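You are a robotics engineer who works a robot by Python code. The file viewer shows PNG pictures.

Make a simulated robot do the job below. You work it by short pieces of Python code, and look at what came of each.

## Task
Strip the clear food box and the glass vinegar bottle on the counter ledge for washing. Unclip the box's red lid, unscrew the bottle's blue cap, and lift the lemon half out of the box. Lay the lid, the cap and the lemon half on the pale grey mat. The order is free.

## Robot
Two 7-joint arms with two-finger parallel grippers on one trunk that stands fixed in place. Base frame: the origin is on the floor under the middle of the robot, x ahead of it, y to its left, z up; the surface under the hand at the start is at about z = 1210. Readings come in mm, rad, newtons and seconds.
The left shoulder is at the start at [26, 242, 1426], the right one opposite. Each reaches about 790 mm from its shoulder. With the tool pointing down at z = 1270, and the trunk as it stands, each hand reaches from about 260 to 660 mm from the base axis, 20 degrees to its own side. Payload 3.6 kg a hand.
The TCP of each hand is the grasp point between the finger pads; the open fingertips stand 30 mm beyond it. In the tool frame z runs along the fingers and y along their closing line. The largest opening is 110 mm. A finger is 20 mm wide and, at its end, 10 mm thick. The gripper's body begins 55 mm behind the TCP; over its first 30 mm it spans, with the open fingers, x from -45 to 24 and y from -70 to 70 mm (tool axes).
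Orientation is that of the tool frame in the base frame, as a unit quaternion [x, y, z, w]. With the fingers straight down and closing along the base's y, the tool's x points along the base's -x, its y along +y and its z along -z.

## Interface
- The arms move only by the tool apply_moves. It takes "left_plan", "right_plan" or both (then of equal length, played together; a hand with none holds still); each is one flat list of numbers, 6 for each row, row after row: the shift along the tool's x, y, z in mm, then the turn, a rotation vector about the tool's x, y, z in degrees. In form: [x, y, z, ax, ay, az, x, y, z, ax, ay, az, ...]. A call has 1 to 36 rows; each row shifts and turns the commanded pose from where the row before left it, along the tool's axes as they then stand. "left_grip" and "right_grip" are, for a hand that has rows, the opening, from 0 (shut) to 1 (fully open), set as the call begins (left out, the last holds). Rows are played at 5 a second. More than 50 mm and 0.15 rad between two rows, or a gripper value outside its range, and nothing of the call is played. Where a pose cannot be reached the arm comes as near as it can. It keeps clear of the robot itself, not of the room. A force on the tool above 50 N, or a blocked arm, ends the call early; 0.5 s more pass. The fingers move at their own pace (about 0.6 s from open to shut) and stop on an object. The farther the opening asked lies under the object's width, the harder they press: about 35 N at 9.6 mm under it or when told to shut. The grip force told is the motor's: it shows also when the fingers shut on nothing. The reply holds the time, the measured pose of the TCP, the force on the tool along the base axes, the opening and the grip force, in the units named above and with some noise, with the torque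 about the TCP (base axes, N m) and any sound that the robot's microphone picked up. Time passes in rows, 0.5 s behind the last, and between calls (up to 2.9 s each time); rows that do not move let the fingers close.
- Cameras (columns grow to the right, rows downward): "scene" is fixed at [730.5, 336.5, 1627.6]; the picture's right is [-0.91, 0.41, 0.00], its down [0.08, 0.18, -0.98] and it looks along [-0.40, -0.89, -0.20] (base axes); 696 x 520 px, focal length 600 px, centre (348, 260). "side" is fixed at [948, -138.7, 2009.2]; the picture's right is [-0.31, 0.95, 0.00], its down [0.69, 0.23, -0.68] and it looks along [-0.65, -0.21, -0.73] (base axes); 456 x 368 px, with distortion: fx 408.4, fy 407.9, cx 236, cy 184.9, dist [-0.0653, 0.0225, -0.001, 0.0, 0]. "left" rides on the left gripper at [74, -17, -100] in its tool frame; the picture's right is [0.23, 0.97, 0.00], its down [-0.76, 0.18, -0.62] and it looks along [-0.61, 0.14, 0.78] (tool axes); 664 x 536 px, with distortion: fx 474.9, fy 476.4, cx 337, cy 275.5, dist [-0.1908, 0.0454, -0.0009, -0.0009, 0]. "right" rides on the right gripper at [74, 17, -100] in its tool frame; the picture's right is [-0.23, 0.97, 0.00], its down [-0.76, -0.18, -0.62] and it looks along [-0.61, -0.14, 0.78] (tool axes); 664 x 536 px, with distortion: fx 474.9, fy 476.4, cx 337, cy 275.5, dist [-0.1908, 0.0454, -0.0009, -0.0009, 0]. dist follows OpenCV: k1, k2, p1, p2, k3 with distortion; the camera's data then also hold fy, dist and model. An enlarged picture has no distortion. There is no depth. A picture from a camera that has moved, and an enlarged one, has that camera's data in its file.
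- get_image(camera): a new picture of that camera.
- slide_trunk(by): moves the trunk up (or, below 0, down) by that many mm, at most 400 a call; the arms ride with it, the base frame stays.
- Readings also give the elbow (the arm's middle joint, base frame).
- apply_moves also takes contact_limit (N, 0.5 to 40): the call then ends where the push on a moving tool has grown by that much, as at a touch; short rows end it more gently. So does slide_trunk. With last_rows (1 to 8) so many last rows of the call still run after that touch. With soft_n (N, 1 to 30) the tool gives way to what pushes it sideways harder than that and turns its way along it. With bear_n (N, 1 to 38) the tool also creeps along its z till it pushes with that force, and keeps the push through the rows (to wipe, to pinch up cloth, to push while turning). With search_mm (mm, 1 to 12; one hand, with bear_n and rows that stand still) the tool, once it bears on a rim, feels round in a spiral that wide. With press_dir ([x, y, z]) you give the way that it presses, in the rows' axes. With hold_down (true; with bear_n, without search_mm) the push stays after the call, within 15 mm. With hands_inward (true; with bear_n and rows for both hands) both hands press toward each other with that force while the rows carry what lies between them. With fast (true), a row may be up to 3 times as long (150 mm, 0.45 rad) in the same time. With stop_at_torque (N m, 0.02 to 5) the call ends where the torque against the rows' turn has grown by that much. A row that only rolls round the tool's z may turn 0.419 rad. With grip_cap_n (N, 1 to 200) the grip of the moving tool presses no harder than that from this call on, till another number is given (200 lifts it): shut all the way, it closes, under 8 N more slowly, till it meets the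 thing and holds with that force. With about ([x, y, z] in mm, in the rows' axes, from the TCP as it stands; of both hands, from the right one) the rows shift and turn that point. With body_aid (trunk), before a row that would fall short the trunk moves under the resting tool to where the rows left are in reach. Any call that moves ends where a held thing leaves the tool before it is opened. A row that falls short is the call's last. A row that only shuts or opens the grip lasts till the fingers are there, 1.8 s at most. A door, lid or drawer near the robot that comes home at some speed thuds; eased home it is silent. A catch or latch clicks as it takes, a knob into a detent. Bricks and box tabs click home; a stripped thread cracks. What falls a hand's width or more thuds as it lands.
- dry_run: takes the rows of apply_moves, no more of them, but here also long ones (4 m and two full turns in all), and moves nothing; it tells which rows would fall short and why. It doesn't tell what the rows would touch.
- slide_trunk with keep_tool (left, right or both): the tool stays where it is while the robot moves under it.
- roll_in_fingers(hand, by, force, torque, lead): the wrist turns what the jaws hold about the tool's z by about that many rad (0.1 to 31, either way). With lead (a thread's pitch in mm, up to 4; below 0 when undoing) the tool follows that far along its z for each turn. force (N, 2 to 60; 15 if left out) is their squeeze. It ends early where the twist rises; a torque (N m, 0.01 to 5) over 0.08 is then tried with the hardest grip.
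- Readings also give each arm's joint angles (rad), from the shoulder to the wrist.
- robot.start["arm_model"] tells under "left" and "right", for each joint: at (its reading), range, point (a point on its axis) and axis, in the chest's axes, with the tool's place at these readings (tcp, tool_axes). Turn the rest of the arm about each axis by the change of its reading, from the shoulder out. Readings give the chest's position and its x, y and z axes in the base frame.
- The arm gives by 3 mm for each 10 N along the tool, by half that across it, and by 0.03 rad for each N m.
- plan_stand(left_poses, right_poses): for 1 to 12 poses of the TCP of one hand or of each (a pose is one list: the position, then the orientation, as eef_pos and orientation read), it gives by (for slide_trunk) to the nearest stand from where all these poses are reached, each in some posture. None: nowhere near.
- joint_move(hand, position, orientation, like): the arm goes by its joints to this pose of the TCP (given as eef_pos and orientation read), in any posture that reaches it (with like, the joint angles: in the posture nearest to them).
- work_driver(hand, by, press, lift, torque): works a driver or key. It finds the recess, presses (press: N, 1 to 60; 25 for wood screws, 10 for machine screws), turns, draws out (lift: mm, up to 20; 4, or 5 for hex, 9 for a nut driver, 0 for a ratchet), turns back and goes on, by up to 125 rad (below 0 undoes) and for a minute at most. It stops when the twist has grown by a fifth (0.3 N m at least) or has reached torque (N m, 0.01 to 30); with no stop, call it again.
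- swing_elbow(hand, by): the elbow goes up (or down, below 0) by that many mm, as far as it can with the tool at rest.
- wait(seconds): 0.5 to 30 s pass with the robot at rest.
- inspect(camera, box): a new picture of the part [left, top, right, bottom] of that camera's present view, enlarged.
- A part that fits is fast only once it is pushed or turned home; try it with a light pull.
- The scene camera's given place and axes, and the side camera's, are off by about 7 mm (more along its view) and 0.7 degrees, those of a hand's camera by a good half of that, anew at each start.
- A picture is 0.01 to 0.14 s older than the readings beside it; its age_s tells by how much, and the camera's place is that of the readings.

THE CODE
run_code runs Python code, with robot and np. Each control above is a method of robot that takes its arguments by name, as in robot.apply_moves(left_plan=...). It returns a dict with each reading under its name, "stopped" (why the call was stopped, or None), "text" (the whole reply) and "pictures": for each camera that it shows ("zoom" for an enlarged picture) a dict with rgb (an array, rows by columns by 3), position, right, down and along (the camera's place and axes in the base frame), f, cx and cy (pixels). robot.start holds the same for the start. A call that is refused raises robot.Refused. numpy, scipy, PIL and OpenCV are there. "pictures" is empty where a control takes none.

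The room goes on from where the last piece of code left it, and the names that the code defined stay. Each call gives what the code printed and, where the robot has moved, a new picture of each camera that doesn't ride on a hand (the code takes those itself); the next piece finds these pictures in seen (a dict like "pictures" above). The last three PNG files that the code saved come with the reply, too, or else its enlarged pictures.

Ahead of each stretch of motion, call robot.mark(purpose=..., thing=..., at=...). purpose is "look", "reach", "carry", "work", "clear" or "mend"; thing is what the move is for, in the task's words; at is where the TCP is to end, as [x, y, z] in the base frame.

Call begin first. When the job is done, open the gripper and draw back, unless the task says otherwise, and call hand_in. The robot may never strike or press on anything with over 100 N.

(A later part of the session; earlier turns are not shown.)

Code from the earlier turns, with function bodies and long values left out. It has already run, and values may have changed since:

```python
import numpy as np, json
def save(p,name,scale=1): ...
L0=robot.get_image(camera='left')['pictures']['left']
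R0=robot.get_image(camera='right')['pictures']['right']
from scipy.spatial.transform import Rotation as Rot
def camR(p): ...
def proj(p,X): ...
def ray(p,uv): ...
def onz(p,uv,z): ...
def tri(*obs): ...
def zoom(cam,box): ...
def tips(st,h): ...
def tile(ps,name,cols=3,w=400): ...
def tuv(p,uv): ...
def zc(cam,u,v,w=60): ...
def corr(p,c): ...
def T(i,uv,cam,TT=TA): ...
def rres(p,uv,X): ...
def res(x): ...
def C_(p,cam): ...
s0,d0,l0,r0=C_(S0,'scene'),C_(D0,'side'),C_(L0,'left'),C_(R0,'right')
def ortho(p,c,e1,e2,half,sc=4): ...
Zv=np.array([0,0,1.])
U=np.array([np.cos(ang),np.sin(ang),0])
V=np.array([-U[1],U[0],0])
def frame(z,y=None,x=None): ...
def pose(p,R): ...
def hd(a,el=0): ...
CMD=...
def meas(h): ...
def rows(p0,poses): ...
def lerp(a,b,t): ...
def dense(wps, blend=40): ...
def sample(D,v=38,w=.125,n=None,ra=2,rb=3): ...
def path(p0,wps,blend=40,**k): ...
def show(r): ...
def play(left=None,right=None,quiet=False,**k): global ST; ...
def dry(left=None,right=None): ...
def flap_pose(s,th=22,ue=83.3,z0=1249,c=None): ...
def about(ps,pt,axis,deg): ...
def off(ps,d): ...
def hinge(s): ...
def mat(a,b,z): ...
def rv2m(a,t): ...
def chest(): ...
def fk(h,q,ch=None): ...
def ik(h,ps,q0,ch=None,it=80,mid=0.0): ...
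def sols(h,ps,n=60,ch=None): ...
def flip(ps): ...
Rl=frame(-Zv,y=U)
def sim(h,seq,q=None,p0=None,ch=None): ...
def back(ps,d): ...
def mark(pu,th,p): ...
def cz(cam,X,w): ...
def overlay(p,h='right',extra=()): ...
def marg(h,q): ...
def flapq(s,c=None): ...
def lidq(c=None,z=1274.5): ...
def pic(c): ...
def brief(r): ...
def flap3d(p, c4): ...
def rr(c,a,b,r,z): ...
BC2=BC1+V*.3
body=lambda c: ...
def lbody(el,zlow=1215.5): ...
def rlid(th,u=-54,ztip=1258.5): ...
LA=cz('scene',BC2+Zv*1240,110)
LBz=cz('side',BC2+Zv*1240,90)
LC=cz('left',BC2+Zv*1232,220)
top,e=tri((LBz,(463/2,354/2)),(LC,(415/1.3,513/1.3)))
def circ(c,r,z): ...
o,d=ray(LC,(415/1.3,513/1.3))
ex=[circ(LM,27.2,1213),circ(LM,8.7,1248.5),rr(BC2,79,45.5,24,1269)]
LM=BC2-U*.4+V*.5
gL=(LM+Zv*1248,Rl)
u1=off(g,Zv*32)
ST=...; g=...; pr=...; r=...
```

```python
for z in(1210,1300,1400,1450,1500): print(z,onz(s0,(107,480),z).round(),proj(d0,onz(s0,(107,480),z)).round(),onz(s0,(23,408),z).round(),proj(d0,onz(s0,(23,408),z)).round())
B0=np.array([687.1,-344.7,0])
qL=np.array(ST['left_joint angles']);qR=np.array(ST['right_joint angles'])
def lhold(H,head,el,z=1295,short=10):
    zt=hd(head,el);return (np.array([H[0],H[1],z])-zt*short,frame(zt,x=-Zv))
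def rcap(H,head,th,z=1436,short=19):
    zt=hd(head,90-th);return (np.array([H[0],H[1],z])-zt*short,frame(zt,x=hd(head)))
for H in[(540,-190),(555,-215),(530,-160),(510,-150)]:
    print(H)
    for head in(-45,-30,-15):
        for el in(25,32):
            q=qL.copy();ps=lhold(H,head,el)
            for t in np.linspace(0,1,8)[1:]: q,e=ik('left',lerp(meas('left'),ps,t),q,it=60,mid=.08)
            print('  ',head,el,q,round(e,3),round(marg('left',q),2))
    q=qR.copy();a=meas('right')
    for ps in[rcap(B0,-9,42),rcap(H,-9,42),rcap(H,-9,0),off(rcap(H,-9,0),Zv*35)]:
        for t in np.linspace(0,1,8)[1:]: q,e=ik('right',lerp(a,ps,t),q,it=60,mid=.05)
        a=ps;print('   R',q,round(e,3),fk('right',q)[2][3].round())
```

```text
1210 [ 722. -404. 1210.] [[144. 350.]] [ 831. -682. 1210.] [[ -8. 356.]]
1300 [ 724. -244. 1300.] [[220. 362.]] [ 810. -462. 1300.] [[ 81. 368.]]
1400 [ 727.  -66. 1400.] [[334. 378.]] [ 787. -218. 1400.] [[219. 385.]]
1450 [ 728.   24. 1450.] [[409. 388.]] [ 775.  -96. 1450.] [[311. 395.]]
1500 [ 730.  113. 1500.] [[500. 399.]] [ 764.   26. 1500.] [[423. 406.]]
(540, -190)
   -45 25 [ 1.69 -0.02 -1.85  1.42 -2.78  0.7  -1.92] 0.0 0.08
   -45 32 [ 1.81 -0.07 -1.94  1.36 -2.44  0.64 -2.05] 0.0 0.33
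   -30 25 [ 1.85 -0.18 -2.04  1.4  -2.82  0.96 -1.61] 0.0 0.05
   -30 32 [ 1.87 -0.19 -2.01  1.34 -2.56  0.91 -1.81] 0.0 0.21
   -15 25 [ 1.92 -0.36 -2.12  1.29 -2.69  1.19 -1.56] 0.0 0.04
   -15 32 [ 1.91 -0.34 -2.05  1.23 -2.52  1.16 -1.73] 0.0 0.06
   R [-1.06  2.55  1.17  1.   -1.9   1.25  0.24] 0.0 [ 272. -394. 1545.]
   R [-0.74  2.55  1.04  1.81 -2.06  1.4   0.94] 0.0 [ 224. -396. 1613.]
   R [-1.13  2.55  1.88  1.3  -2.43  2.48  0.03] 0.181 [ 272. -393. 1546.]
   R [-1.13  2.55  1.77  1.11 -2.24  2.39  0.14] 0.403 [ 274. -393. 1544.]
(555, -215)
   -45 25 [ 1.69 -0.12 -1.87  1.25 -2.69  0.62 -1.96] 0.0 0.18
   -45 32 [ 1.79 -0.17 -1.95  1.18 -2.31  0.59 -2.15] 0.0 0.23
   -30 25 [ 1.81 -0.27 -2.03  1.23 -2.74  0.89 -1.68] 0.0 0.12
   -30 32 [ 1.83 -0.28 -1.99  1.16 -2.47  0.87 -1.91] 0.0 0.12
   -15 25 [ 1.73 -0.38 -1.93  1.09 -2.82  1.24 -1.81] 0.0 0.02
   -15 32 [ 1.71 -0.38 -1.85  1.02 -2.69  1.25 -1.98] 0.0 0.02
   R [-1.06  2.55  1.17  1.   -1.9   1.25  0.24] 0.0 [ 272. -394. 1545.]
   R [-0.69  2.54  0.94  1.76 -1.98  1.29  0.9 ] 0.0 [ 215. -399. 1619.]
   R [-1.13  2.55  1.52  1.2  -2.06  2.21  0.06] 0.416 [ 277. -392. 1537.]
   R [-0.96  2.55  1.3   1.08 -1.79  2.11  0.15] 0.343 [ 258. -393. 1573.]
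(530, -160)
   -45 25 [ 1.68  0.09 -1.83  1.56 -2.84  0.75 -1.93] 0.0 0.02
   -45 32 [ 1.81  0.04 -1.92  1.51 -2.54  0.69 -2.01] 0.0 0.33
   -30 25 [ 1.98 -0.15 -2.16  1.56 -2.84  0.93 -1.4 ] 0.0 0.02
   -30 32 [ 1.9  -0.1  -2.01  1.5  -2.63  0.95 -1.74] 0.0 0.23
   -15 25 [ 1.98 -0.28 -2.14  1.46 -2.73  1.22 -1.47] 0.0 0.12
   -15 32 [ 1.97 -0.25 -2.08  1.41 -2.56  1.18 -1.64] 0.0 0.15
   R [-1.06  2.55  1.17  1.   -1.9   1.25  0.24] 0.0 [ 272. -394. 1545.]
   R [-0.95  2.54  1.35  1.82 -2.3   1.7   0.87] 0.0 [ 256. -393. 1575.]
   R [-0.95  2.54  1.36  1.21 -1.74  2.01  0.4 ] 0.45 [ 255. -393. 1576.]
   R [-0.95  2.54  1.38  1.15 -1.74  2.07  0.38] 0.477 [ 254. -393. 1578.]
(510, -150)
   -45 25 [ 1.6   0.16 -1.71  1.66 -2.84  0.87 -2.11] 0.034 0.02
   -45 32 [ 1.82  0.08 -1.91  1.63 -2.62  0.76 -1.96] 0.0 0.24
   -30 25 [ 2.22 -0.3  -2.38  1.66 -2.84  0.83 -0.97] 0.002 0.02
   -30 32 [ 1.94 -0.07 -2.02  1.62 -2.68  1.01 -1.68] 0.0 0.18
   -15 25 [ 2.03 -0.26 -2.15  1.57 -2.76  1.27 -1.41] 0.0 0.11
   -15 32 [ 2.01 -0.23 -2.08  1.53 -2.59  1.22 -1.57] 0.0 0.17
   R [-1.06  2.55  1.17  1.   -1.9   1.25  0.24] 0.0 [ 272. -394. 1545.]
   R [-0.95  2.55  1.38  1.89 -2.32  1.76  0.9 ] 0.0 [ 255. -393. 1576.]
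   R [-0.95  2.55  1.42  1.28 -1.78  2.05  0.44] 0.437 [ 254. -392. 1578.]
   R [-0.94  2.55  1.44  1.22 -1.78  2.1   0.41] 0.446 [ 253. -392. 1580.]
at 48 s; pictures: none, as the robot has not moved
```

```python
for H in[(555,-215),(535,-215),(520,-200)]:
    print(H)
    for nm,ps in(('v',rcap(H,-9,0)),('up',off(rcap(H,-9,0),Zv*35))):
        for q in sols('right',ps,50):
            if q[5]>0: print('  ',nm,q,fk('right',q)[2][3].round(),round(marg('right',q),2))
    q=qL.copy();ps=lhold(H,-40,30)
    for t in np.linspace(0,1,8)[1:]: q,e=ik('left',lerp(meas('left'),ps,t),q,it=60,mid=.08)
    print('  L',q,round(e,3),round(marg('left',q),2))
for th in(35,42,50):
  print('B0',th)
  for q in sols('right',rcap(B0,-9,th),50):
    if q[5]>0: print('  ',q,fk('right',q)[2][3].round(),round(marg('right',q),2))
print(ST['right_joint angles'],ST['right_elbow'])
save(pic('left'),'a.png',1.5)
```

```text
(555, -215)
   v [ 1.95  0.35 -1.48  0.83 -2.48  2.55 -0.35] [ 309. -320. 1535.] 0.31
   v [ 2.29  0.21 -2.47  0.83 -1.27  1.98 -0.18] [ 277. -287. 1607.] 0.1
   v [ 2.31 -0.28  2.55  0.83 -0.04  1.97 -0.7 ] [ 271. -171. 1608.] 0.02
   up [ 1.98  0.26 -1.4   0.65 -2.77  2.78 -0.64] [ 309. -294. 1549.] 0.08
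   up [ 2.01 -0.35  1.49  0.65  0.33  2.73 -1.34] [ 301. -160. 1553.] 0.05
   up [ 2.27  0.16 -2.45  0.65 -1.38  2.18 -0.34] [ 281. -272. 1606.] 0.12
   up [ 2.29 -0.22  2.55  0.65 -0.17  2.17 -0.76] [ 276. -188. 1607.] 0.02
  L [ 1.78 -0.19 -1.95  1.21 -2.5   0.69 -1.98] 0.0 0.21
(535, -215)
   v [ 1.94  0.43 -1.44  1.   -2.49  2.58 -0.27] [ 303. -345. 1531.] 0.28
   v [ 2.35  0.28 -2.43  1.   -1.27  1.91 -0.07] [ 262. -308. 1622.] 0.13
   v [ 2.39 -0.34  2.54  1.    0.02  1.9  -0.73] [ 253. -154. 1624.] 0.02
   up [ 1.97  0.36 -1.37  0.86 -2.77  2.83 -0.55] [ 304. -325. 1545.] 0.03
   up [ 2.35  0.24 -2.4   0.86 -1.37  2.08 -0.2 ] [ 263. -297. 1623.] 0.17
   up [ 2.39 -0.29  2.55  0.86 -0.09  2.05 -0.76] [ 254. -167. 1628.] 0.02
  L [ 1.8  -0.17 -1.95  1.31 -2.57  0.75 -1.9 ] 0.0 0.23
(520, -200)
   v [ 1.86  0.43 -1.27  1.1  -2.77  2.8  -0.36] [ 308. -346. 1512.] 0.06
   v [ 2.4   0.28 -2.42  1.1  -1.25  1.87  0.02] [ 253. -310. 1631.] 0.14
   up [ 1.97  0.39 -1.36  0.98 -2.73  2.84 -0.46] [ 302. -332. 1543.] 0.02
   up [ 2.4   0.26 -2.38  0.98 -1.33  2.03 -0.09] [ 253. -301. 1634.] 0.18
   up [ 2.44 -0.36  2.53  0.98 -0.03  2.02 -0.77] [ 239. -146. 1635.] 0.03
  L [ 1.82 -0.12 -1.95  1.43 -2.65  0.81 -1.85] 0.0 0.21
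B0 35
   [ 1.54  0.21 -0.15  0.77  2.61  2.06 -0.63] [ 333. -303. 1441.] 0.26
   [ 1.59 -0.04  0.55  0.77  1.94  1.98 -0.86] [ 338. -243. 1453.] 0.36
   [ 1.71  0.46 -0.98  0.77 -2.78  1.83 -0.24] [ 312. -358. 1476.] 0.08
   [ 2.08  0.48 -2.04  0.77 -1.73  1.37  0.02] [ 287. -362. 1550.] 0.52
   [ 2.14 -0.14  2.25  0.77  0.65  1.21 -0.68] [ 301. -220. 1574.] 0.26
B0 42
   [ 1.42  0.27 -0.2   1.    2.7   2.02 -0.55] [ 329. -319. 1403.] 0.16
   [ 1.47 -0.08  0.49  1.    2.03  1.96 -0.89] [ 339. -231. 1415.] 0.32
   [ 1.61  0.55 -0.92  1.   -2.84  1.77 -0.12] [ 304. -383. 1449.] 0.03
   [-1.06  2.55  1.16  1.   -1.89  1.24  0.24] [ 272. -394. 1545.] 0.02
   [ 2.09  0.59 -2.01  1.   -1.86  1.23  0.24] [ 272. -393. 1548.] 0.55
   [ 2.21 -0.22  2.29  1.    0.85  0.97 -0.77] [ 289. -195. 1590.] 0.18
B0 50
   [ 1.3   0.28 -0.16  1.19  2.72  1.93 -0.48] [ 323. -323. 1367.] 0.15
   [ 1.35 -0.1   0.45  1.19  2.15  1.87 -0.87] [ 335. -221. 1379.] 0.3
   [ 1.53  0.63 -0.92  1.2  -2.84  1.64  0.04] [ 292. -406. 1428.] 0.02
   [ 2.09  0.68 -1.99  1.2  -2.05  1.1   0.47] [ 258. -418. 1541.] 0.57
   [-0.89  2.55  0.81  1.19 -1.76  0.9   0.55] [ 251. -399. 1577.] 0.02
   [ 2.29 -0.24  2.41  1.2   1.06  0.7  -0.91] [ 275. -185. 1608.] 0.15
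[0.438, 1.99, -0.726, 1.946, -1.7, 1.414, -0.834] [3.2, -535.4, 1533.6]
at 48 s; pictures: a.png
```

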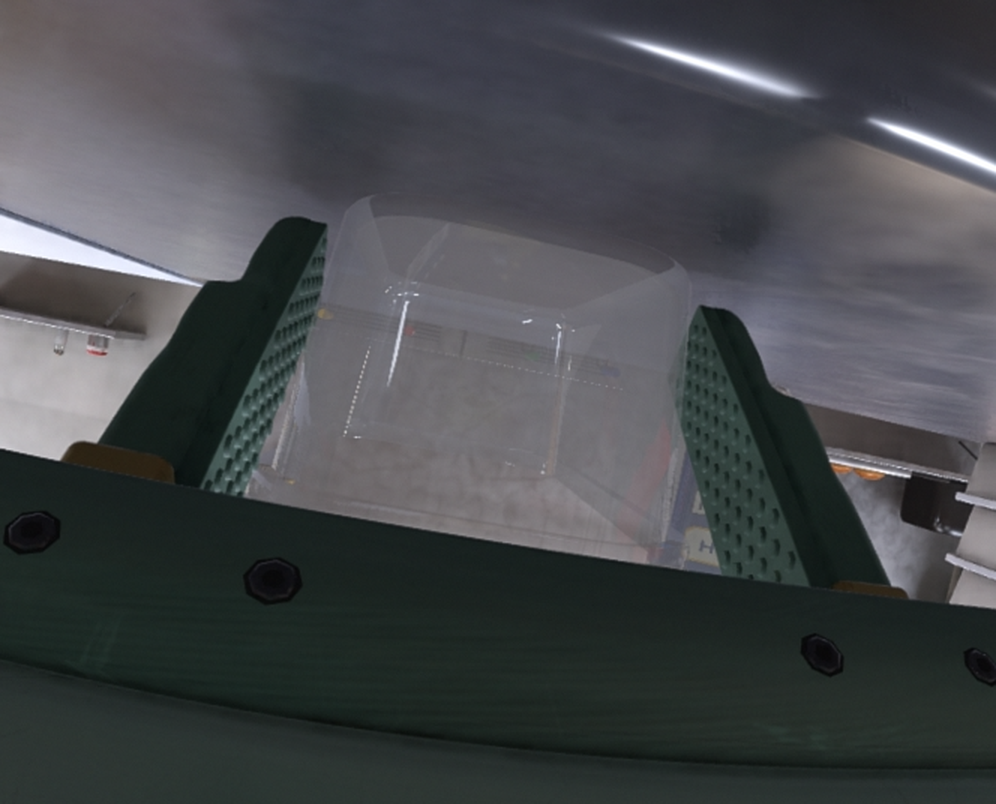

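```python
lp=pic('left');print('tubs',tri((lp,(955/1.5,495/1.5)),(s0,(23,408))),tri((lp,(940/1.5,560/1.5)),(s0,(18,340))))
H=np.array([538,-212,0.]);TH=38;HEAD=-9
gB=rcap(B0,HEAD,TH)
g=meas('right');u1=off(g,Zv*70+np.array([10,10,0]))
q0,e=ik('right',u1,qR);print(q0,e)
pre=off(back(gB,55),-hd(HEAD)*35)
q1,e=ik('right',pre,[2.05,.7,-1.9,1.2,-1.9,1.4,.3]);print(pre[0],q1,e)
for t in np.linspace(0,1,11):
    p,R,P_,A_=fk('right',q0+(q1-q0)*t);print(round(t,1),p.round(),(p+30*R[:,2]).round(),R[:,2],'elbow',P_[3].round(),'wrist',P_[5].round())
capM=mat(215,60,1243.5)
Rc=frame(-Zv,x=hd(0))
sim('right',[gB,off(gB,Zv*20),off(rcap(H,HEAD,TH),Zv*20),rcap(H,HEAD,0),off(rcap(H,HEAD,0),Zv*35),(np.array([480,-330,1460.]),Rc),(capM+Zv*70,Rc),(capM,Rc)],q=q1,p0=pre)
```

```text
tubs (array([ 794.8, -245.7, 1315.8]), [67.6, 67.6]) (array([ 798.6, -243.8, 1373.2]), [78.7, 78.7])
[ 0.41  2.05 -0.52  1.91 -1.66  1.61 -0.92] 0.00048802212767103684
[ 607.53 -332.1  1494.31] [ 2.23  0.71 -1.94  1.26 -1.98  1.5   0.25] 0.0005911021847912784
0.0 [ 285. -528. 1315.] [ 285. -528. 1285.] [ 0. -0. -1.] elbow [   0. -525. 1556.] wrist [ 285. -528. 1505.]
0.1 [ 302. -534. 1293.] [ 305. -531. 1263.] [ 0.09  0.1  -0.99] elbow [  -2. -541. 1513.] wrist [ 285. -552. 1481.]
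0.2 [ 329. -529. 1272.] [ 334. -523. 1243.] [ 0.16  0.18 -0.97] elbow [  10. -551. 1472.] wrist [ 299. -563. 1457.]
0.3 [ 366. -512. 1257.] [ 372. -505. 1229.] [ 0.21  0.25 -0.95] elbow [  36. -554. 1440.] wrist [ 325. -559. 1437.]
0.4 [ 408. -488. 1253.] [ 415. -479. 1225.] [ 0.25  0.29 -0.92] elbow [  71. -551. 1419.] wrist [ 360. -542. 1429.]
0.5 [ 452. -457. 1261.] [ 461. -448. 1233.] [ 0.28  0.3  -0.91] elbow [ 112. -542. 1413.] wrist [ 399. -515. 1434.]
0.6 [ 495. -425. 1282.] [ 505. -416. 1254.] [ 0.31  0.29 -0.9 ] elbow [ 152. -528. 1421.] wrist [ 436. -480. 1453.]
0.7 [ 535. -394. 1315.] [ 545. -387. 1288.] [ 0.36  0.24 -0.9 ] elbow [ 189. -508. 1444.] wrist [ 467. -439. 1487.]
0.8 [ 568. -367. 1362.] [ 581. -363. 1335.] [ 0.42  0.15 -0.89] elbow [ 217. -484. 1478.] wrist [ 488. -397. 1532.]
0.9 [ 593. -346. 1421.] [ 608. -345. 1396.] [ 0.51  0.04 -0.86] elbow [ 233. -456. 1522.] wrist [ 496. -354. 1585.]
1.0 [ 607. -332. 1494.] [ 626. -335. 1471.] [ 0.61 -0.1  -0.79] elbow [ 235. -425. 1570.] wrist [ 492. -314. 1644.]
[ 676. -343. 1451.] [ 2.    0.56 -1.82  0.88 -1.99  1.4   0.09] [ 285. -382. 1533.] 0.0
[ 676. -343. 1471.] [ 2.02  0.53 -1.79  0.81 -2.    1.45  0.03] [ 286. -373. 1540.] 0.0
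[ 526. -210. 1471.] [ 2.24  0.69 -1.82  1.73 -2.18  1.69  0.67] [ 236. -418. 1576.] 0.0
[ 538. -212. 1455.] [ 2.17  0.38 -1.96  0.97 -1.81  2.17 -0.07] [ 283. -333. 1580.] 0.0
[ 538. -212. 1490.] [ 2.21  0.32 -2.    0.83 -1.83  2.29 -0.22] [ 281. -313. 1594.] 0.0
[ 480. -330. 1460.] [ 2.3   0.75 -2.02  1.3  -1.9   2.22 -0.32] [ 220. -435. 1578.] 0.0
[ 358. -612. 1314.] [ 2.21  1.47 -2.02  1.36 -2.32  2.19 -0.89] [  81. -549. 1450.] 0.0
[ 358. -612. 1244.] [ 1.81  1.5  -1.79  1.39 -2.18  1.92 -0.73] [  75. -551. 1431.] 0.0
at 48 s; pictures: none, as the robot has not moved
```

```python
u1=off(g,Zv*62)
q0,e=ik('right',u1,qR)
for midp,like in[((410,-470,1430),[1.3,1.25,-.95,1.6,-2.6,2.3,-.8]),((440,-450,1440),[1.6,1.15,-1.25,1.5,-2.4,2.1,-.5]),((440,-450,1440),[1.9,1.15,-1.6,1.5,-2.2,2.,-.5])]:
    mid=(np.array(midp,float),lerp(u1,gB,.55)[1])
    q1,e=ik('right',mid,like);print(mid[0],q1,e)
    for t in np.linspace(0,1,7):
        p,R,P_,A_=fk('right',q0+(q1-q0)*t);print('  ',round(t,2),p.round(),R[:,2],'elbow',P_[3].round())
```

```text
[ 410. -470. 1430.] [ 1.44  1.33 -0.78  1.75 -2.54  2.39 -0.7 ] 6.999812253165522e-06
   0.0 [ 275. -538. 1307.] [ 0. -0. -1.] elbow [  -7. -523. 1559.]
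   0.17 [ 289. -539. 1311.] [ 0.05  0.01 -1.  ] elbow [  -9. -538. 1521.]
   0.33 [ 309. -536. 1319.] [ 0.1   0.02 -0.99] elbow [   1. -548. 1486.]
   0.5 [ 334. -527. 1333.] [ 0.16  0.02 -0.99] elbow [  22. -553. 1458.]
   0.67 [ 361. -513. 1356.] [ 0.22  0.02 -0.97] elbow [  51. -553. 1438.]
   0.83 [ 387. -494. 1388.] [ 0.29  0.01 -0.96] elbow [  85. -549. 1429.]
   1.0 [ 410. -470. 1430.] [ 0.36 -0.   -0.93] elbow [ 121. -540. 1433.]
[ 440. -450. 1440.] [ 1.79  1.26 -1.19  1.67 -2.41  2.25 -0.57] 6.521244489040796e-06
   0.0 [ 275. -538. 1307.] [ 0. -0. -1.] elbow [  -7. -523. 1559.]
   0.17 [ 288. -542. 1303.] [ 0.07  0.04 -1.  ] elbow [ -13. -539. 1514.]
   0.33 [ 313. -536. 1305.] [ 0.12  0.08 -0.99] elbow [   0. -550. 1474.]
   0.5 [ 345. -522. 1316.] [ 0.18  0.1  -0.98] elbow [  28. -554. 1446.]
   0.67 [ 381. -502. 1342.] [ 0.23  0.09 -0.97] elbow [  65. -552. 1433.]
   0.83 [ 415. -477. 1383.] [ 0.29  0.06 -0.96] elbow [ 105. -544. 1438.]
   1.0 [ 440. -450. 1440.] [ 0.36 -0.   -0.93] elbow [ 141. -530. 1461.]
[ 440. -450. 1440.] [ 2.07  1.28 -1.54  1.67 -2.25  2.11 -0.49] 3.1814805081202346e-06
   0.0 [ 275. -538. 1307.] [ 0. -0. -1.] elbow [  -7. -523. 1559.]
   0.17 [ 285. -542. 1299.] [ 0.08  0.07 -0.99] elbow [ -17. -540. 1511.]
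   0.33 [ 310. -533. 1295.] [ 0.14  0.13 -0.98] elbow [  -5. -550. 1469.]
   0.5 [ 345. -515. 1304.] [ 0.19  0.16 -0.97] elbow [  24. -554. 1442.]
   0.67 [ 384. -493. 1331.] [ 0.23  0.15 -0.96] elbow [  62. -552. 1434.]
   0.83 [ 417. -470. 1377.] [ 0.29  0.1  -0.95] elbow [ 101. -545. 1448.]
   1.0 [ 440. -450. 1440.] [ 0.36 -0.   -0.93] elbow [ 129. -532. 1481.]
at 48 s; pictures: none, as the robot has not moved
```

```python
g=CMD['right']=meas('right');l=CMD['left']=meas('left')
u1=off(g,Zv*65);l1=off(l,Zv*72-U*12)
pr=[g,g]+path(g,[u1],n=4,ra=2,rb=1);pl=[l,l]+path(l,[l1],n=4,ra=2,rb=1)
mid=(np.array([440,-450,1440.]),lerp(u1,gB,.55)[1])
r=dry(left=pl,right=pr)
if 'every row' in r['text']:
    mark('clear','lemon half and box',u1[0])
    brief(play(left=pl,right=pr,left_grip=1,right_grip=.66,grip_cap_n=200,quiet=True))
    mark('reach',"bottle's blue cap",gB[0])
    ST=robot.joint_move(hand='right',position=[float(a) for a in mid[0]],orientation=[float(a) for a in mid[1].as_quat()],like=[1.79,1.26,-1.19,1.67,-2.41,2.25,-.57]);show(ST)
    CMD['right']=meas('right')
LHB=lhold(H,-41,28,1300,16)
pre=back(gB,32)
pl=path(CMD['left'],[(np.array([420,-215,1335.]),lerp(CMD['left'],LHB,.3)[1]),LHB],n=11)
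pr=path(CMD['right'],[off(back(gB,60),-hd(HEAD)*15),pre],n=11,blend=30)
dry(left=pl+[LHB]*5,right=pr+[gB,off(gB,Zv*15),off(rcap(H,HEAD,TH),Zv*15),rcap(H,HEAD,0),off(rcap(H,HEAD,0),Zv*30)])
```

```text
every row is in reach
left 6 rows; err [ 1.49 -0.79  2.4 ] [0.07 0.03 0.18]
right 6 rows; err [-0.2 -0.9  1.5] [0. 0. 0.]
left [360.9, -260.7, 1314.9] F [-0.5, 0.4, -0.7] T [0.04, 0.02, 0.01] w 110.2 0.0
right [275.0, -539.1, 1311.1] F [-0.7, -1.4, -0.3] T [0.04, -0.01, 0.01] w 72.4 0.0
  t: 50.3
t 53.1 stopped None
  left_eef_pos: [361.3, -260.4, 1314.7]
  left_orientation: [0.343, 0.821, -0.178, 0.421]
  left_force: [0.2, -0.5, 0.3]
  left_wrist_torque: [-0.02, 0.02, -0.01]
  left_width: 110.2
  left_gripper_force: 0.1
  left_joint angles: [1.902, -0.298, -1.791, 1.642, -2.621, 1.145, -1.892]
  left_elbow: [304.0, 122.0, 1509.4]
  right_eef_pos: [439.9, -450.2, 1440.2]
  right_orientation: [0.98, 0.078, 0.182, 0.016]
  right_force: [0.5, 0.2, -0.3]
  right_wrist_torque: [0.0, -0.01, 0.0]
  right_width: 72.4
  right_gripper_force: 0.1
  right_joint angles: [1.778, 1.258, -1.171, 1.67, -2.429, 2.274, -0.586]
  right_elbow: [141.2, -532.7, 1460.2]
  chest position: [6.7, 0.2, 1425.9]
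every row is in reach
at 53 s; pictures: scene, side
```

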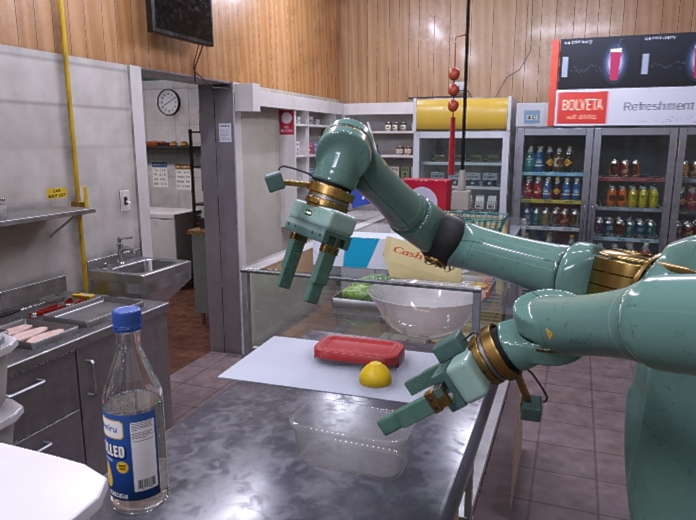

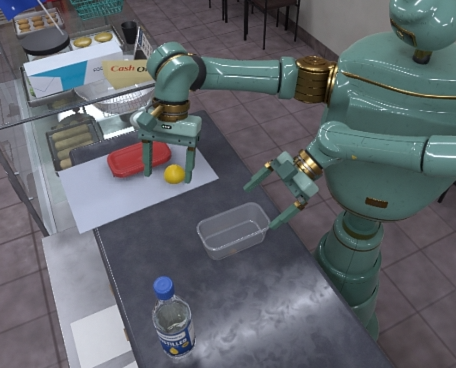

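```python
mark('reach',"bottle's blue cap",gB[0])
r=play(left=pl,right=pr,right_grip=.55,quiet=True);brief(r);print(r['right_joint angles'],r['left_joint angles'])
capc=np.array([B0[0],B0[1],1436.])
A=cz('scene',capc+Zv*10,110);B=cz('right',capc,260);Cc=cz('side',capc,60);Dd=pic('left')
ex=[circ(B0,15.5,1442.5),circ(B0,15.5,1423)]
save(overlay(A,extra=ex),'a.png',1.3);save(overlay(B,extra=ex),'b.png',1.3);save(overlay(Dd,'left',extra=ex+[circ(B0,33,1212),circ(B0,33,1330)]),'c.png',1.3)
```

```text
left 11 rows; err [-1.74 -1.47  0.89] [ 0.1  -0.09  0.11]
right 11 rows; err [1.61 0.59 0.61] [0.17 0.06 0.08]
left [525.6, -204.2, 1308.4] F [-0.3, 0.2, 0.5] T [0.02, -0.03, 0.0] w 110.2 0.0
right [657.7, -339.2, 1476.8] F [1.0, -0.3, -0.1] T [0.03, 0.02, -0.01] w 60.5 0.1
  t: 55.9
[1.834, 0.592, -1.286, 0.969, -2.505, 1.749, -0.049] [1.737, -0.108, -1.84, 1.37, -2.686, 0.829, -1.986]
at 56 s; pictures: scene, side, a.png, b.png, c.png
```

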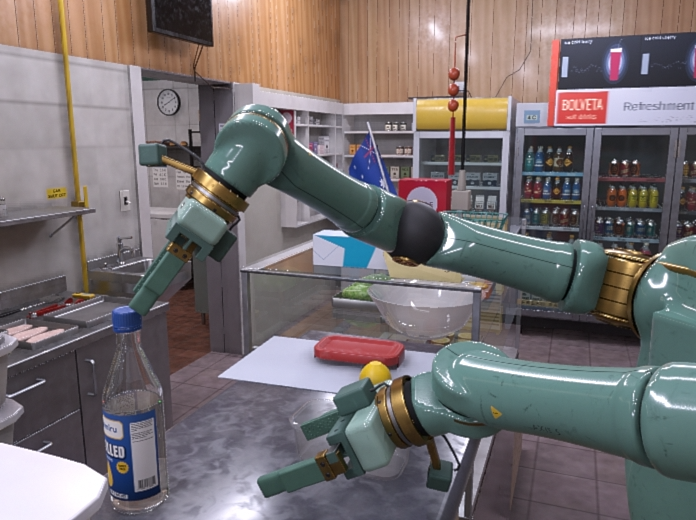

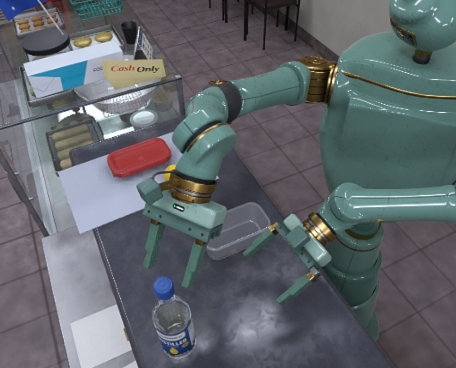

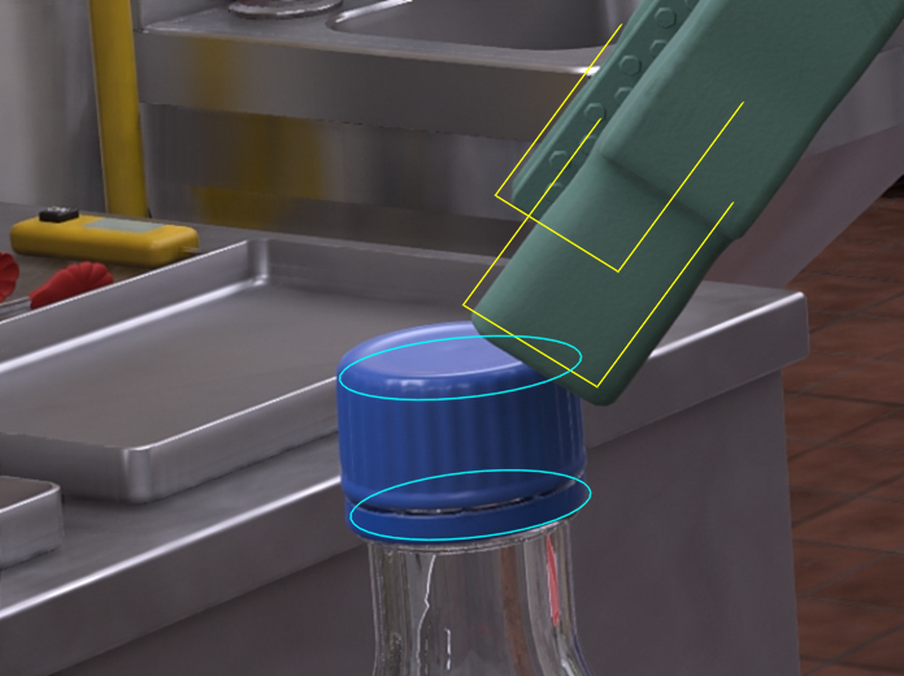

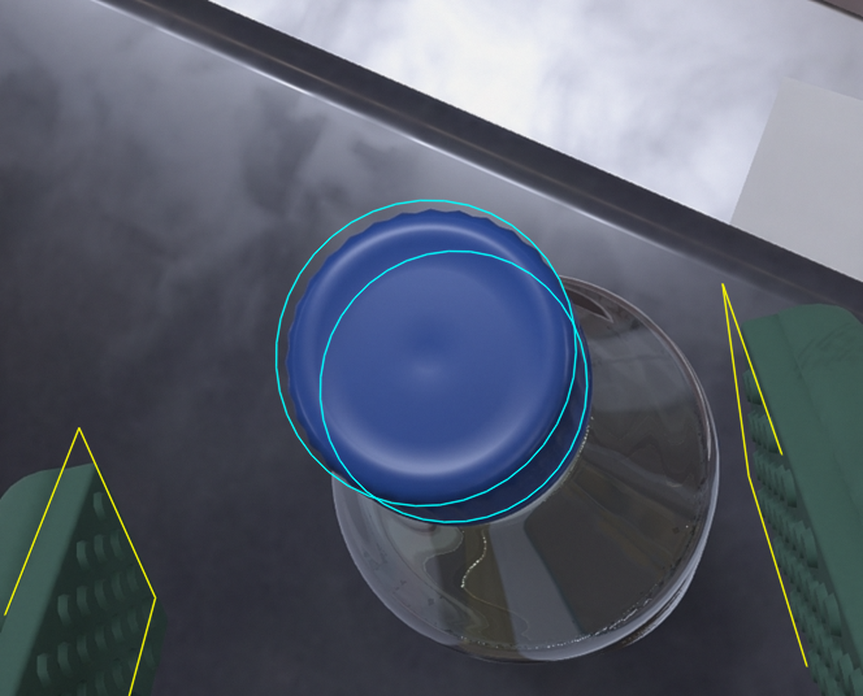

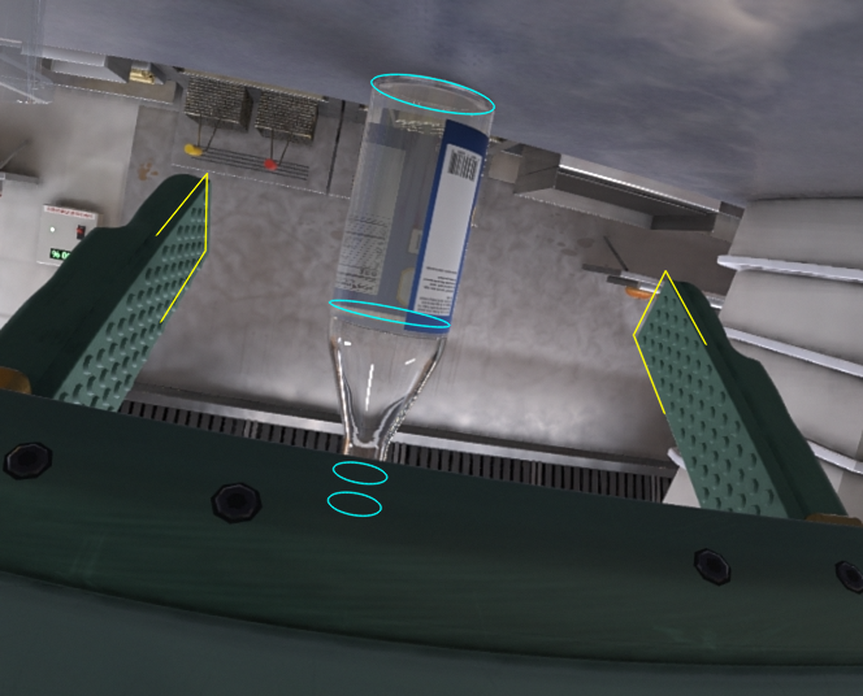

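```python
def camT(p): return np.array(p['position'],float),Rot.from_matrix(camR(p).T)
MOUNT={}
for h,p in(('left',L0),('right',R0)):
    s=-1 if h=='left' else 1
    t,R=np.array(robot.start[h+'_eef_pos']),Rot.from_quat(robot.start[h+'_orientation']);c,Cq=camT(robot.start['pictures'][h])
    MOUNT[h]=(R.inv().apply(c-t),R.inv()*Cq);print(MOUNT[h][0])
def now(h):
    c,Cq=camT(robot.get_image(camera=h)['pictures'][h]);R=Cq*MOUNT[h][1].inv();return c-R.apply(MOUNT[h][0]),R
print(robot.get_image(camera='right').keys());print(now('right')[0],now('right')[0],meas('right')[0],CMD['right'][0])
gB=rcap(B0,HEAD,TH,z=1435,short=19)
brief(play(right=path(CMD['right'],[gB],n=4,ra=1,rb=2),quiet=True))
print(now('right')[0],gB[0])
A=cz('scene',capc+Zv*10,110);B=cz('right',capc,260)
save(overlay(A,extra=ex),'a.png',1.3);save(overlay(B,extra=ex),'b.png',1.3)
```

```text
[  74.16  -18.45 -100.3 ]
[  73.9   17.1 -102. ]
dict_keys(['stopped', 'text', 'taken', 'pictures'])
[ 654.72 -339.55 1474.81] [ 654.72 -339.55 1474.81] [ 657.7 -339.2 1476.8] [ 656.09 -339.79 1476.19]
right 4 rows; err [ 0.55 -0.73 -0.17] [0.17 0.06 0.08]
left [526.6, -203.2, 1308.9] F [0.0, -1.2, 0.6] T [-0.01, -0.02, 0.05] w 110.2 0.1
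right [676.1, -343.6, 1449.8] F [0.4, 0.3, 0.4] T [0.03, 0.0, 0.01] w 60.5 0.0
  t: 57.6
[ 674.53 -343.06 1449.09] [ 675.55 -342.87 1449.97]
at 58 s; pictures: scene, side, a.png, b.png
```

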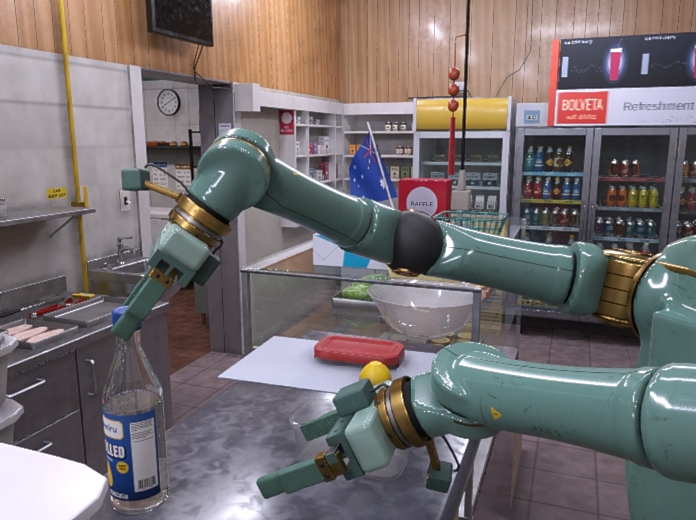

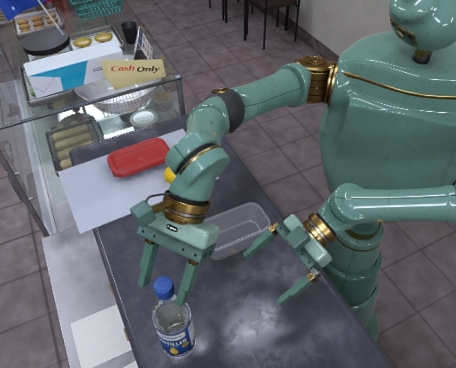

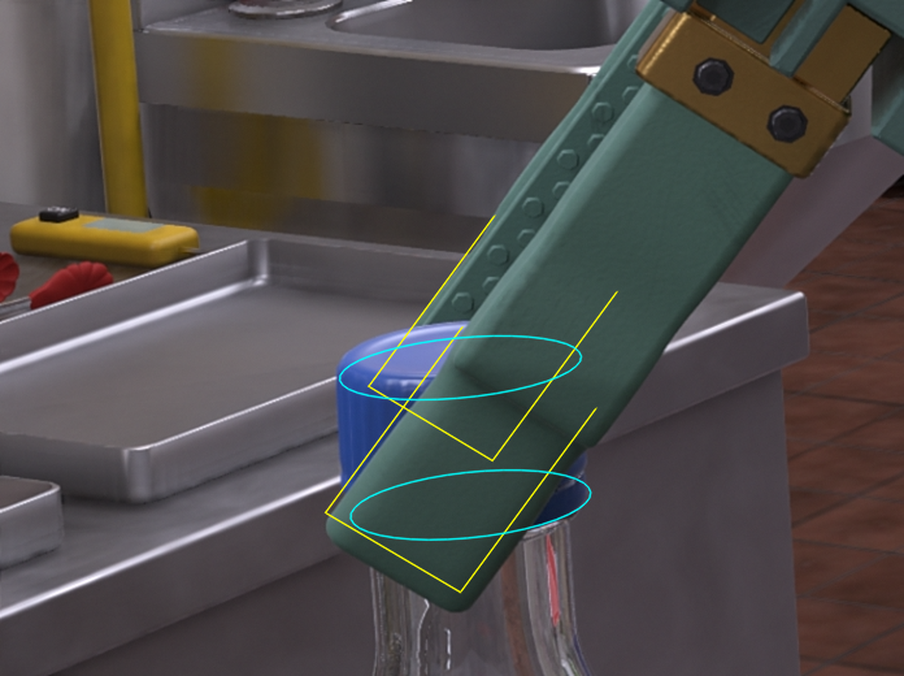

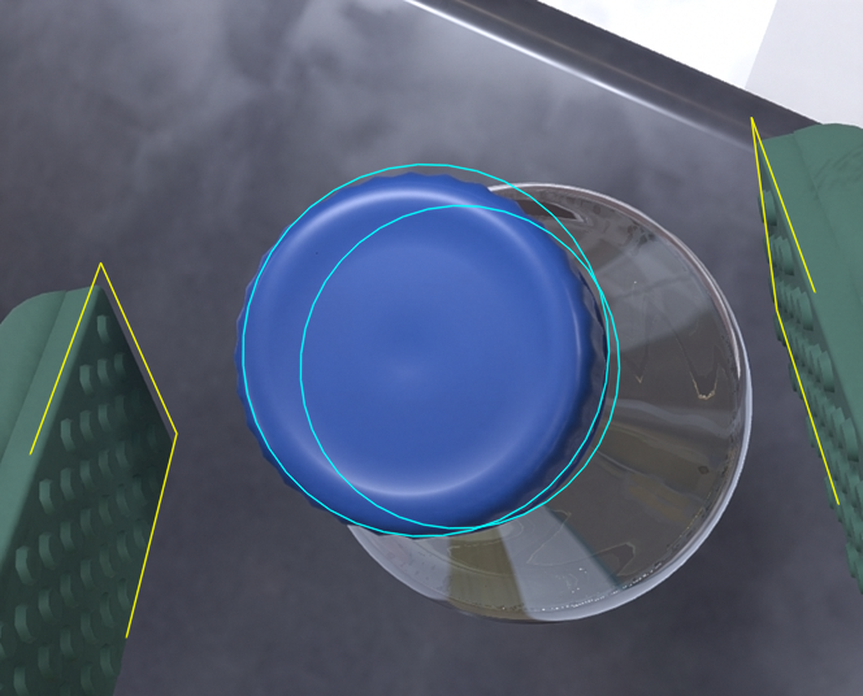

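```python
brief(play(right=[gB,gB],right_grip=0,quiet=True))
gH=rcap(H,HEAD,TH,z=1435,short=19)
if 27<ST['right_width']<34 and ST['right_gripper_force']>25:
    mark('carry','vinegar bottle',gH[0])
    pr=path(gB,[off(gB,Zv*22),off(gH,Zv*18),off(gH,Zv*6)],blend=14,v=24,ra=3,rb=4)
    brief(play(right=pr,quiet=True))
save(cz('scene',H+Zv*1330,400),'a.png',1.3);save(overlay(pic('left'),'left',extra=[circ(H,33,1212),circ(H,33,1300)]),'c.png',1.3)
```

```text
right 2 rows; err [-0.15  0.27 -0.87] [ 0.19 -0.09 -0.03]
left [526.5, -202.9, 1309.0] F [0.13, -0.12, 0.22] T [-0.03, -0.02, -0.01] w 110.2 0.2
right [675.4, -342.6, 1449.1] F [0.31, 0.34, 1.03] T [0.0, 0.06, 0.03] w 30.3 35.4
  t: 58.8
right 13 rows; err [ 0.25 -1.93  0.73] [ 0.05 -0.04  0.04]
left [527.1, -203.4, 1308.7] F [-0.1, -0.3, -0.2] T [-0.02, 0.0, 0.03] w 110.2 0.0
right [526.7, -212.1, 1456.7] F [-0.1, -0.2, -8.0] T [0.01, 0.08, -0.01] w 30.3 35.2
  t: 61.8
at 62 s; pictures: scene, side, a.png, c.png
```

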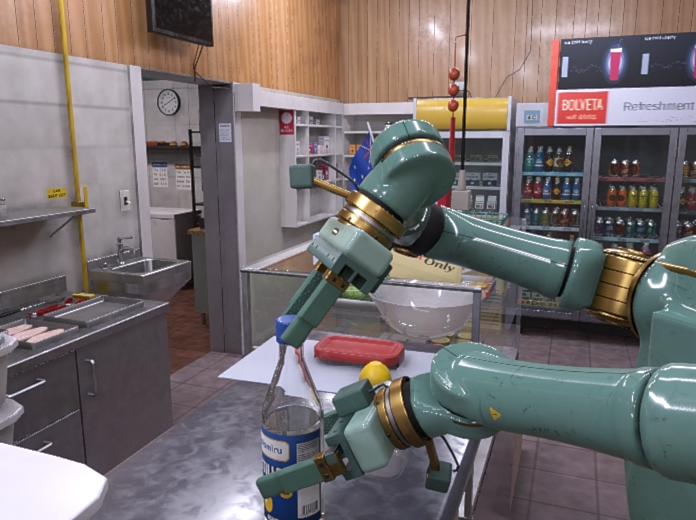

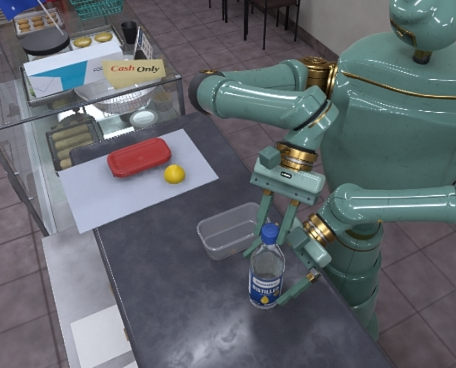

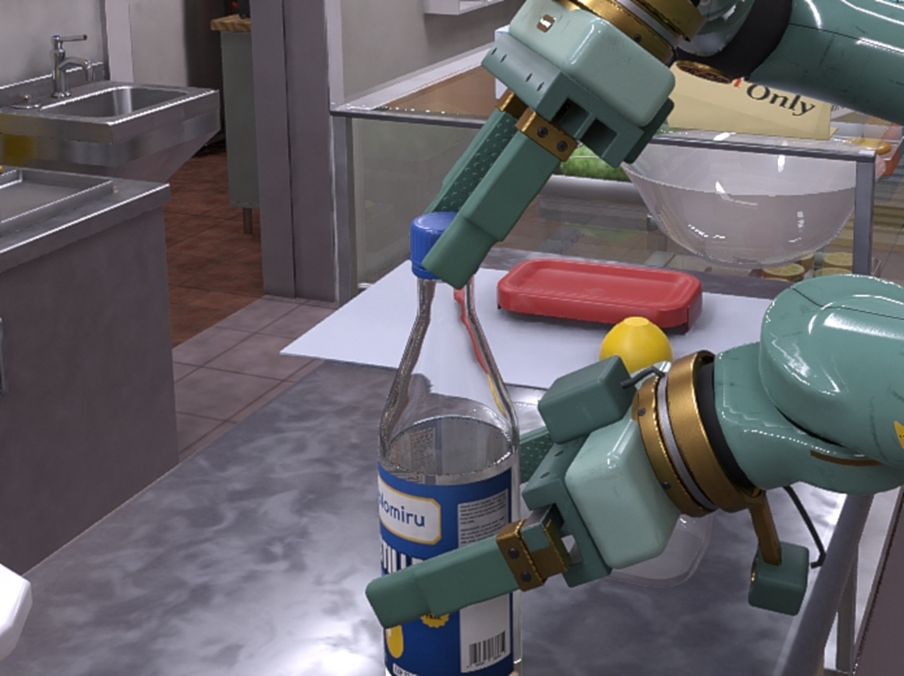

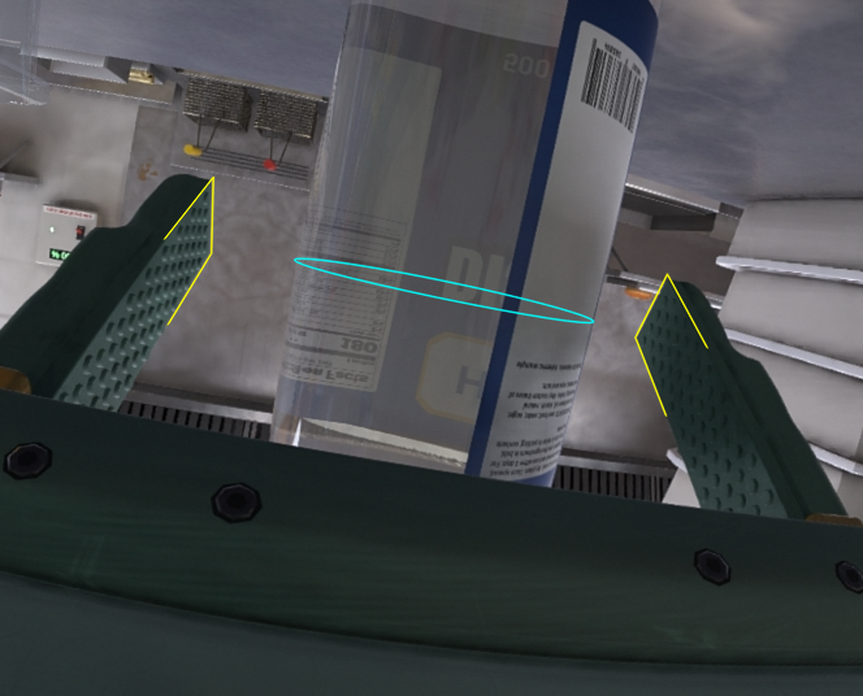

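```python
brief(play(right=[off(gH,Zv*z) for z in(3.5,1.2,-.3)],quiet=True))
mark('reach','vinegar bottle',LHB[0])
brief(play(left=[LHB,LHB],left_grip=0,quiet=True))
if 60<ST['left_width']<70:
    gV=rcap(H,HEAD,0,z=1435,short=21.5)
    pr=[CMD['right']]+sample([rcap(H,HEAD,t,z=1435,short=21.5-2.5*t/TH) for t in np.linspace(TH,0,20)],w=.12,ra=1,rb=2)
    r=dry(right=pr+[about(gV,gV[0],Zv,90),off(about(gV,gV[0],Zv,90),Zv*30)])
    if 'every row' in r['text']:
        mark('reach',"bottle's blue cap",gV[0])
        show(play(right=pr,right_grip=.41,quiet=True))
capc=H+Zv*1436;ex=[circ(H,15.5,1442.5),circ(H,15.5,1423)]
A=cz('scene',capc,100);B=cz('right',capc,260);Cc=cz('side',capc,60)
save(overlay(A,extra=ex),'a.png',1.3);save(overlay(B,extra=ex),'b.png',1.3);save(overlay(Cc,extra=ex),'c.png',2)
```

```text
right 3 rows; err [-0.35 -0.43  0.53] [ 0.05 -0.04  0.04]
left [527.0, -203.4, 1308.7] F [-1.0, -0.7, -0.7] T [0.02, -0.01, 0.0] w 110.2 0.0
right [526.1, -210.6, 1450.2] F [-0.4, 0.5, -6.1] T [0.0, 0.06, 0.0] w 30.3 35.2
  t: 62.7
left 2 rows; err [-0.24 -1.17  0.69] [-0.08  0.21  0.38]
left [527.1, -203.9, 1308.2] F [0.42, 0.79, 0.05] T [-0.12, -0.02, 0.01] w 65.2 34.8
right [526.0, -210.9, 1450.3] F [-0.27, -0.79, -5.45] T [-0.07, 0.11, 0.01] w 30.3 35.1
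  t: 63.8
every row is in reach
right 9 rows; err [0.6 0.7 1.2] [ 0.1  -0.24  0.05]
t 66.4 stopped None
  left_eef_pos: [526.8, -204.4, 1308.1]
  left_orientation: [0.298, 0.804, -0.177, 0.484]
  left_force: [-0.3, 0.2, -0.7]
  left_wrist_torque: [-0.02, -0.04, -0.01]
  left_width: 65.2
  left_gripper_force: 35.1
  left_joint angles: [1.735, -0.112, -1.84, 1.365, -2.684, 0.829, -1.986]
  left_elbow: [330.8, 179.9, 1464.2]
  right_eef_pos: [538.6, -211.3, 1457.7]
  right_orientation: [0.997, -0.078, 0.002, -0.001]
  right_force: [0.1, 0.5, 0.9]
  right_wrist_torque: [-0.03, 0.02, 0.01]
  right_width: 45.4
  right_gripper_force: 0.0
  right_joint angles: [2.03, 0.412, -1.635, 0.972, -2.211, 2.41, -0.171]
  right_elbow: [294.0, -339.7, 1552.0]
  right joints allow a turn about the tool's z of: [3.491, -2.793]
  chest position: [6.8, 0.3, 1425.8]
at 66 s; pictures: scene, side, a.png, b.png, c.png
```

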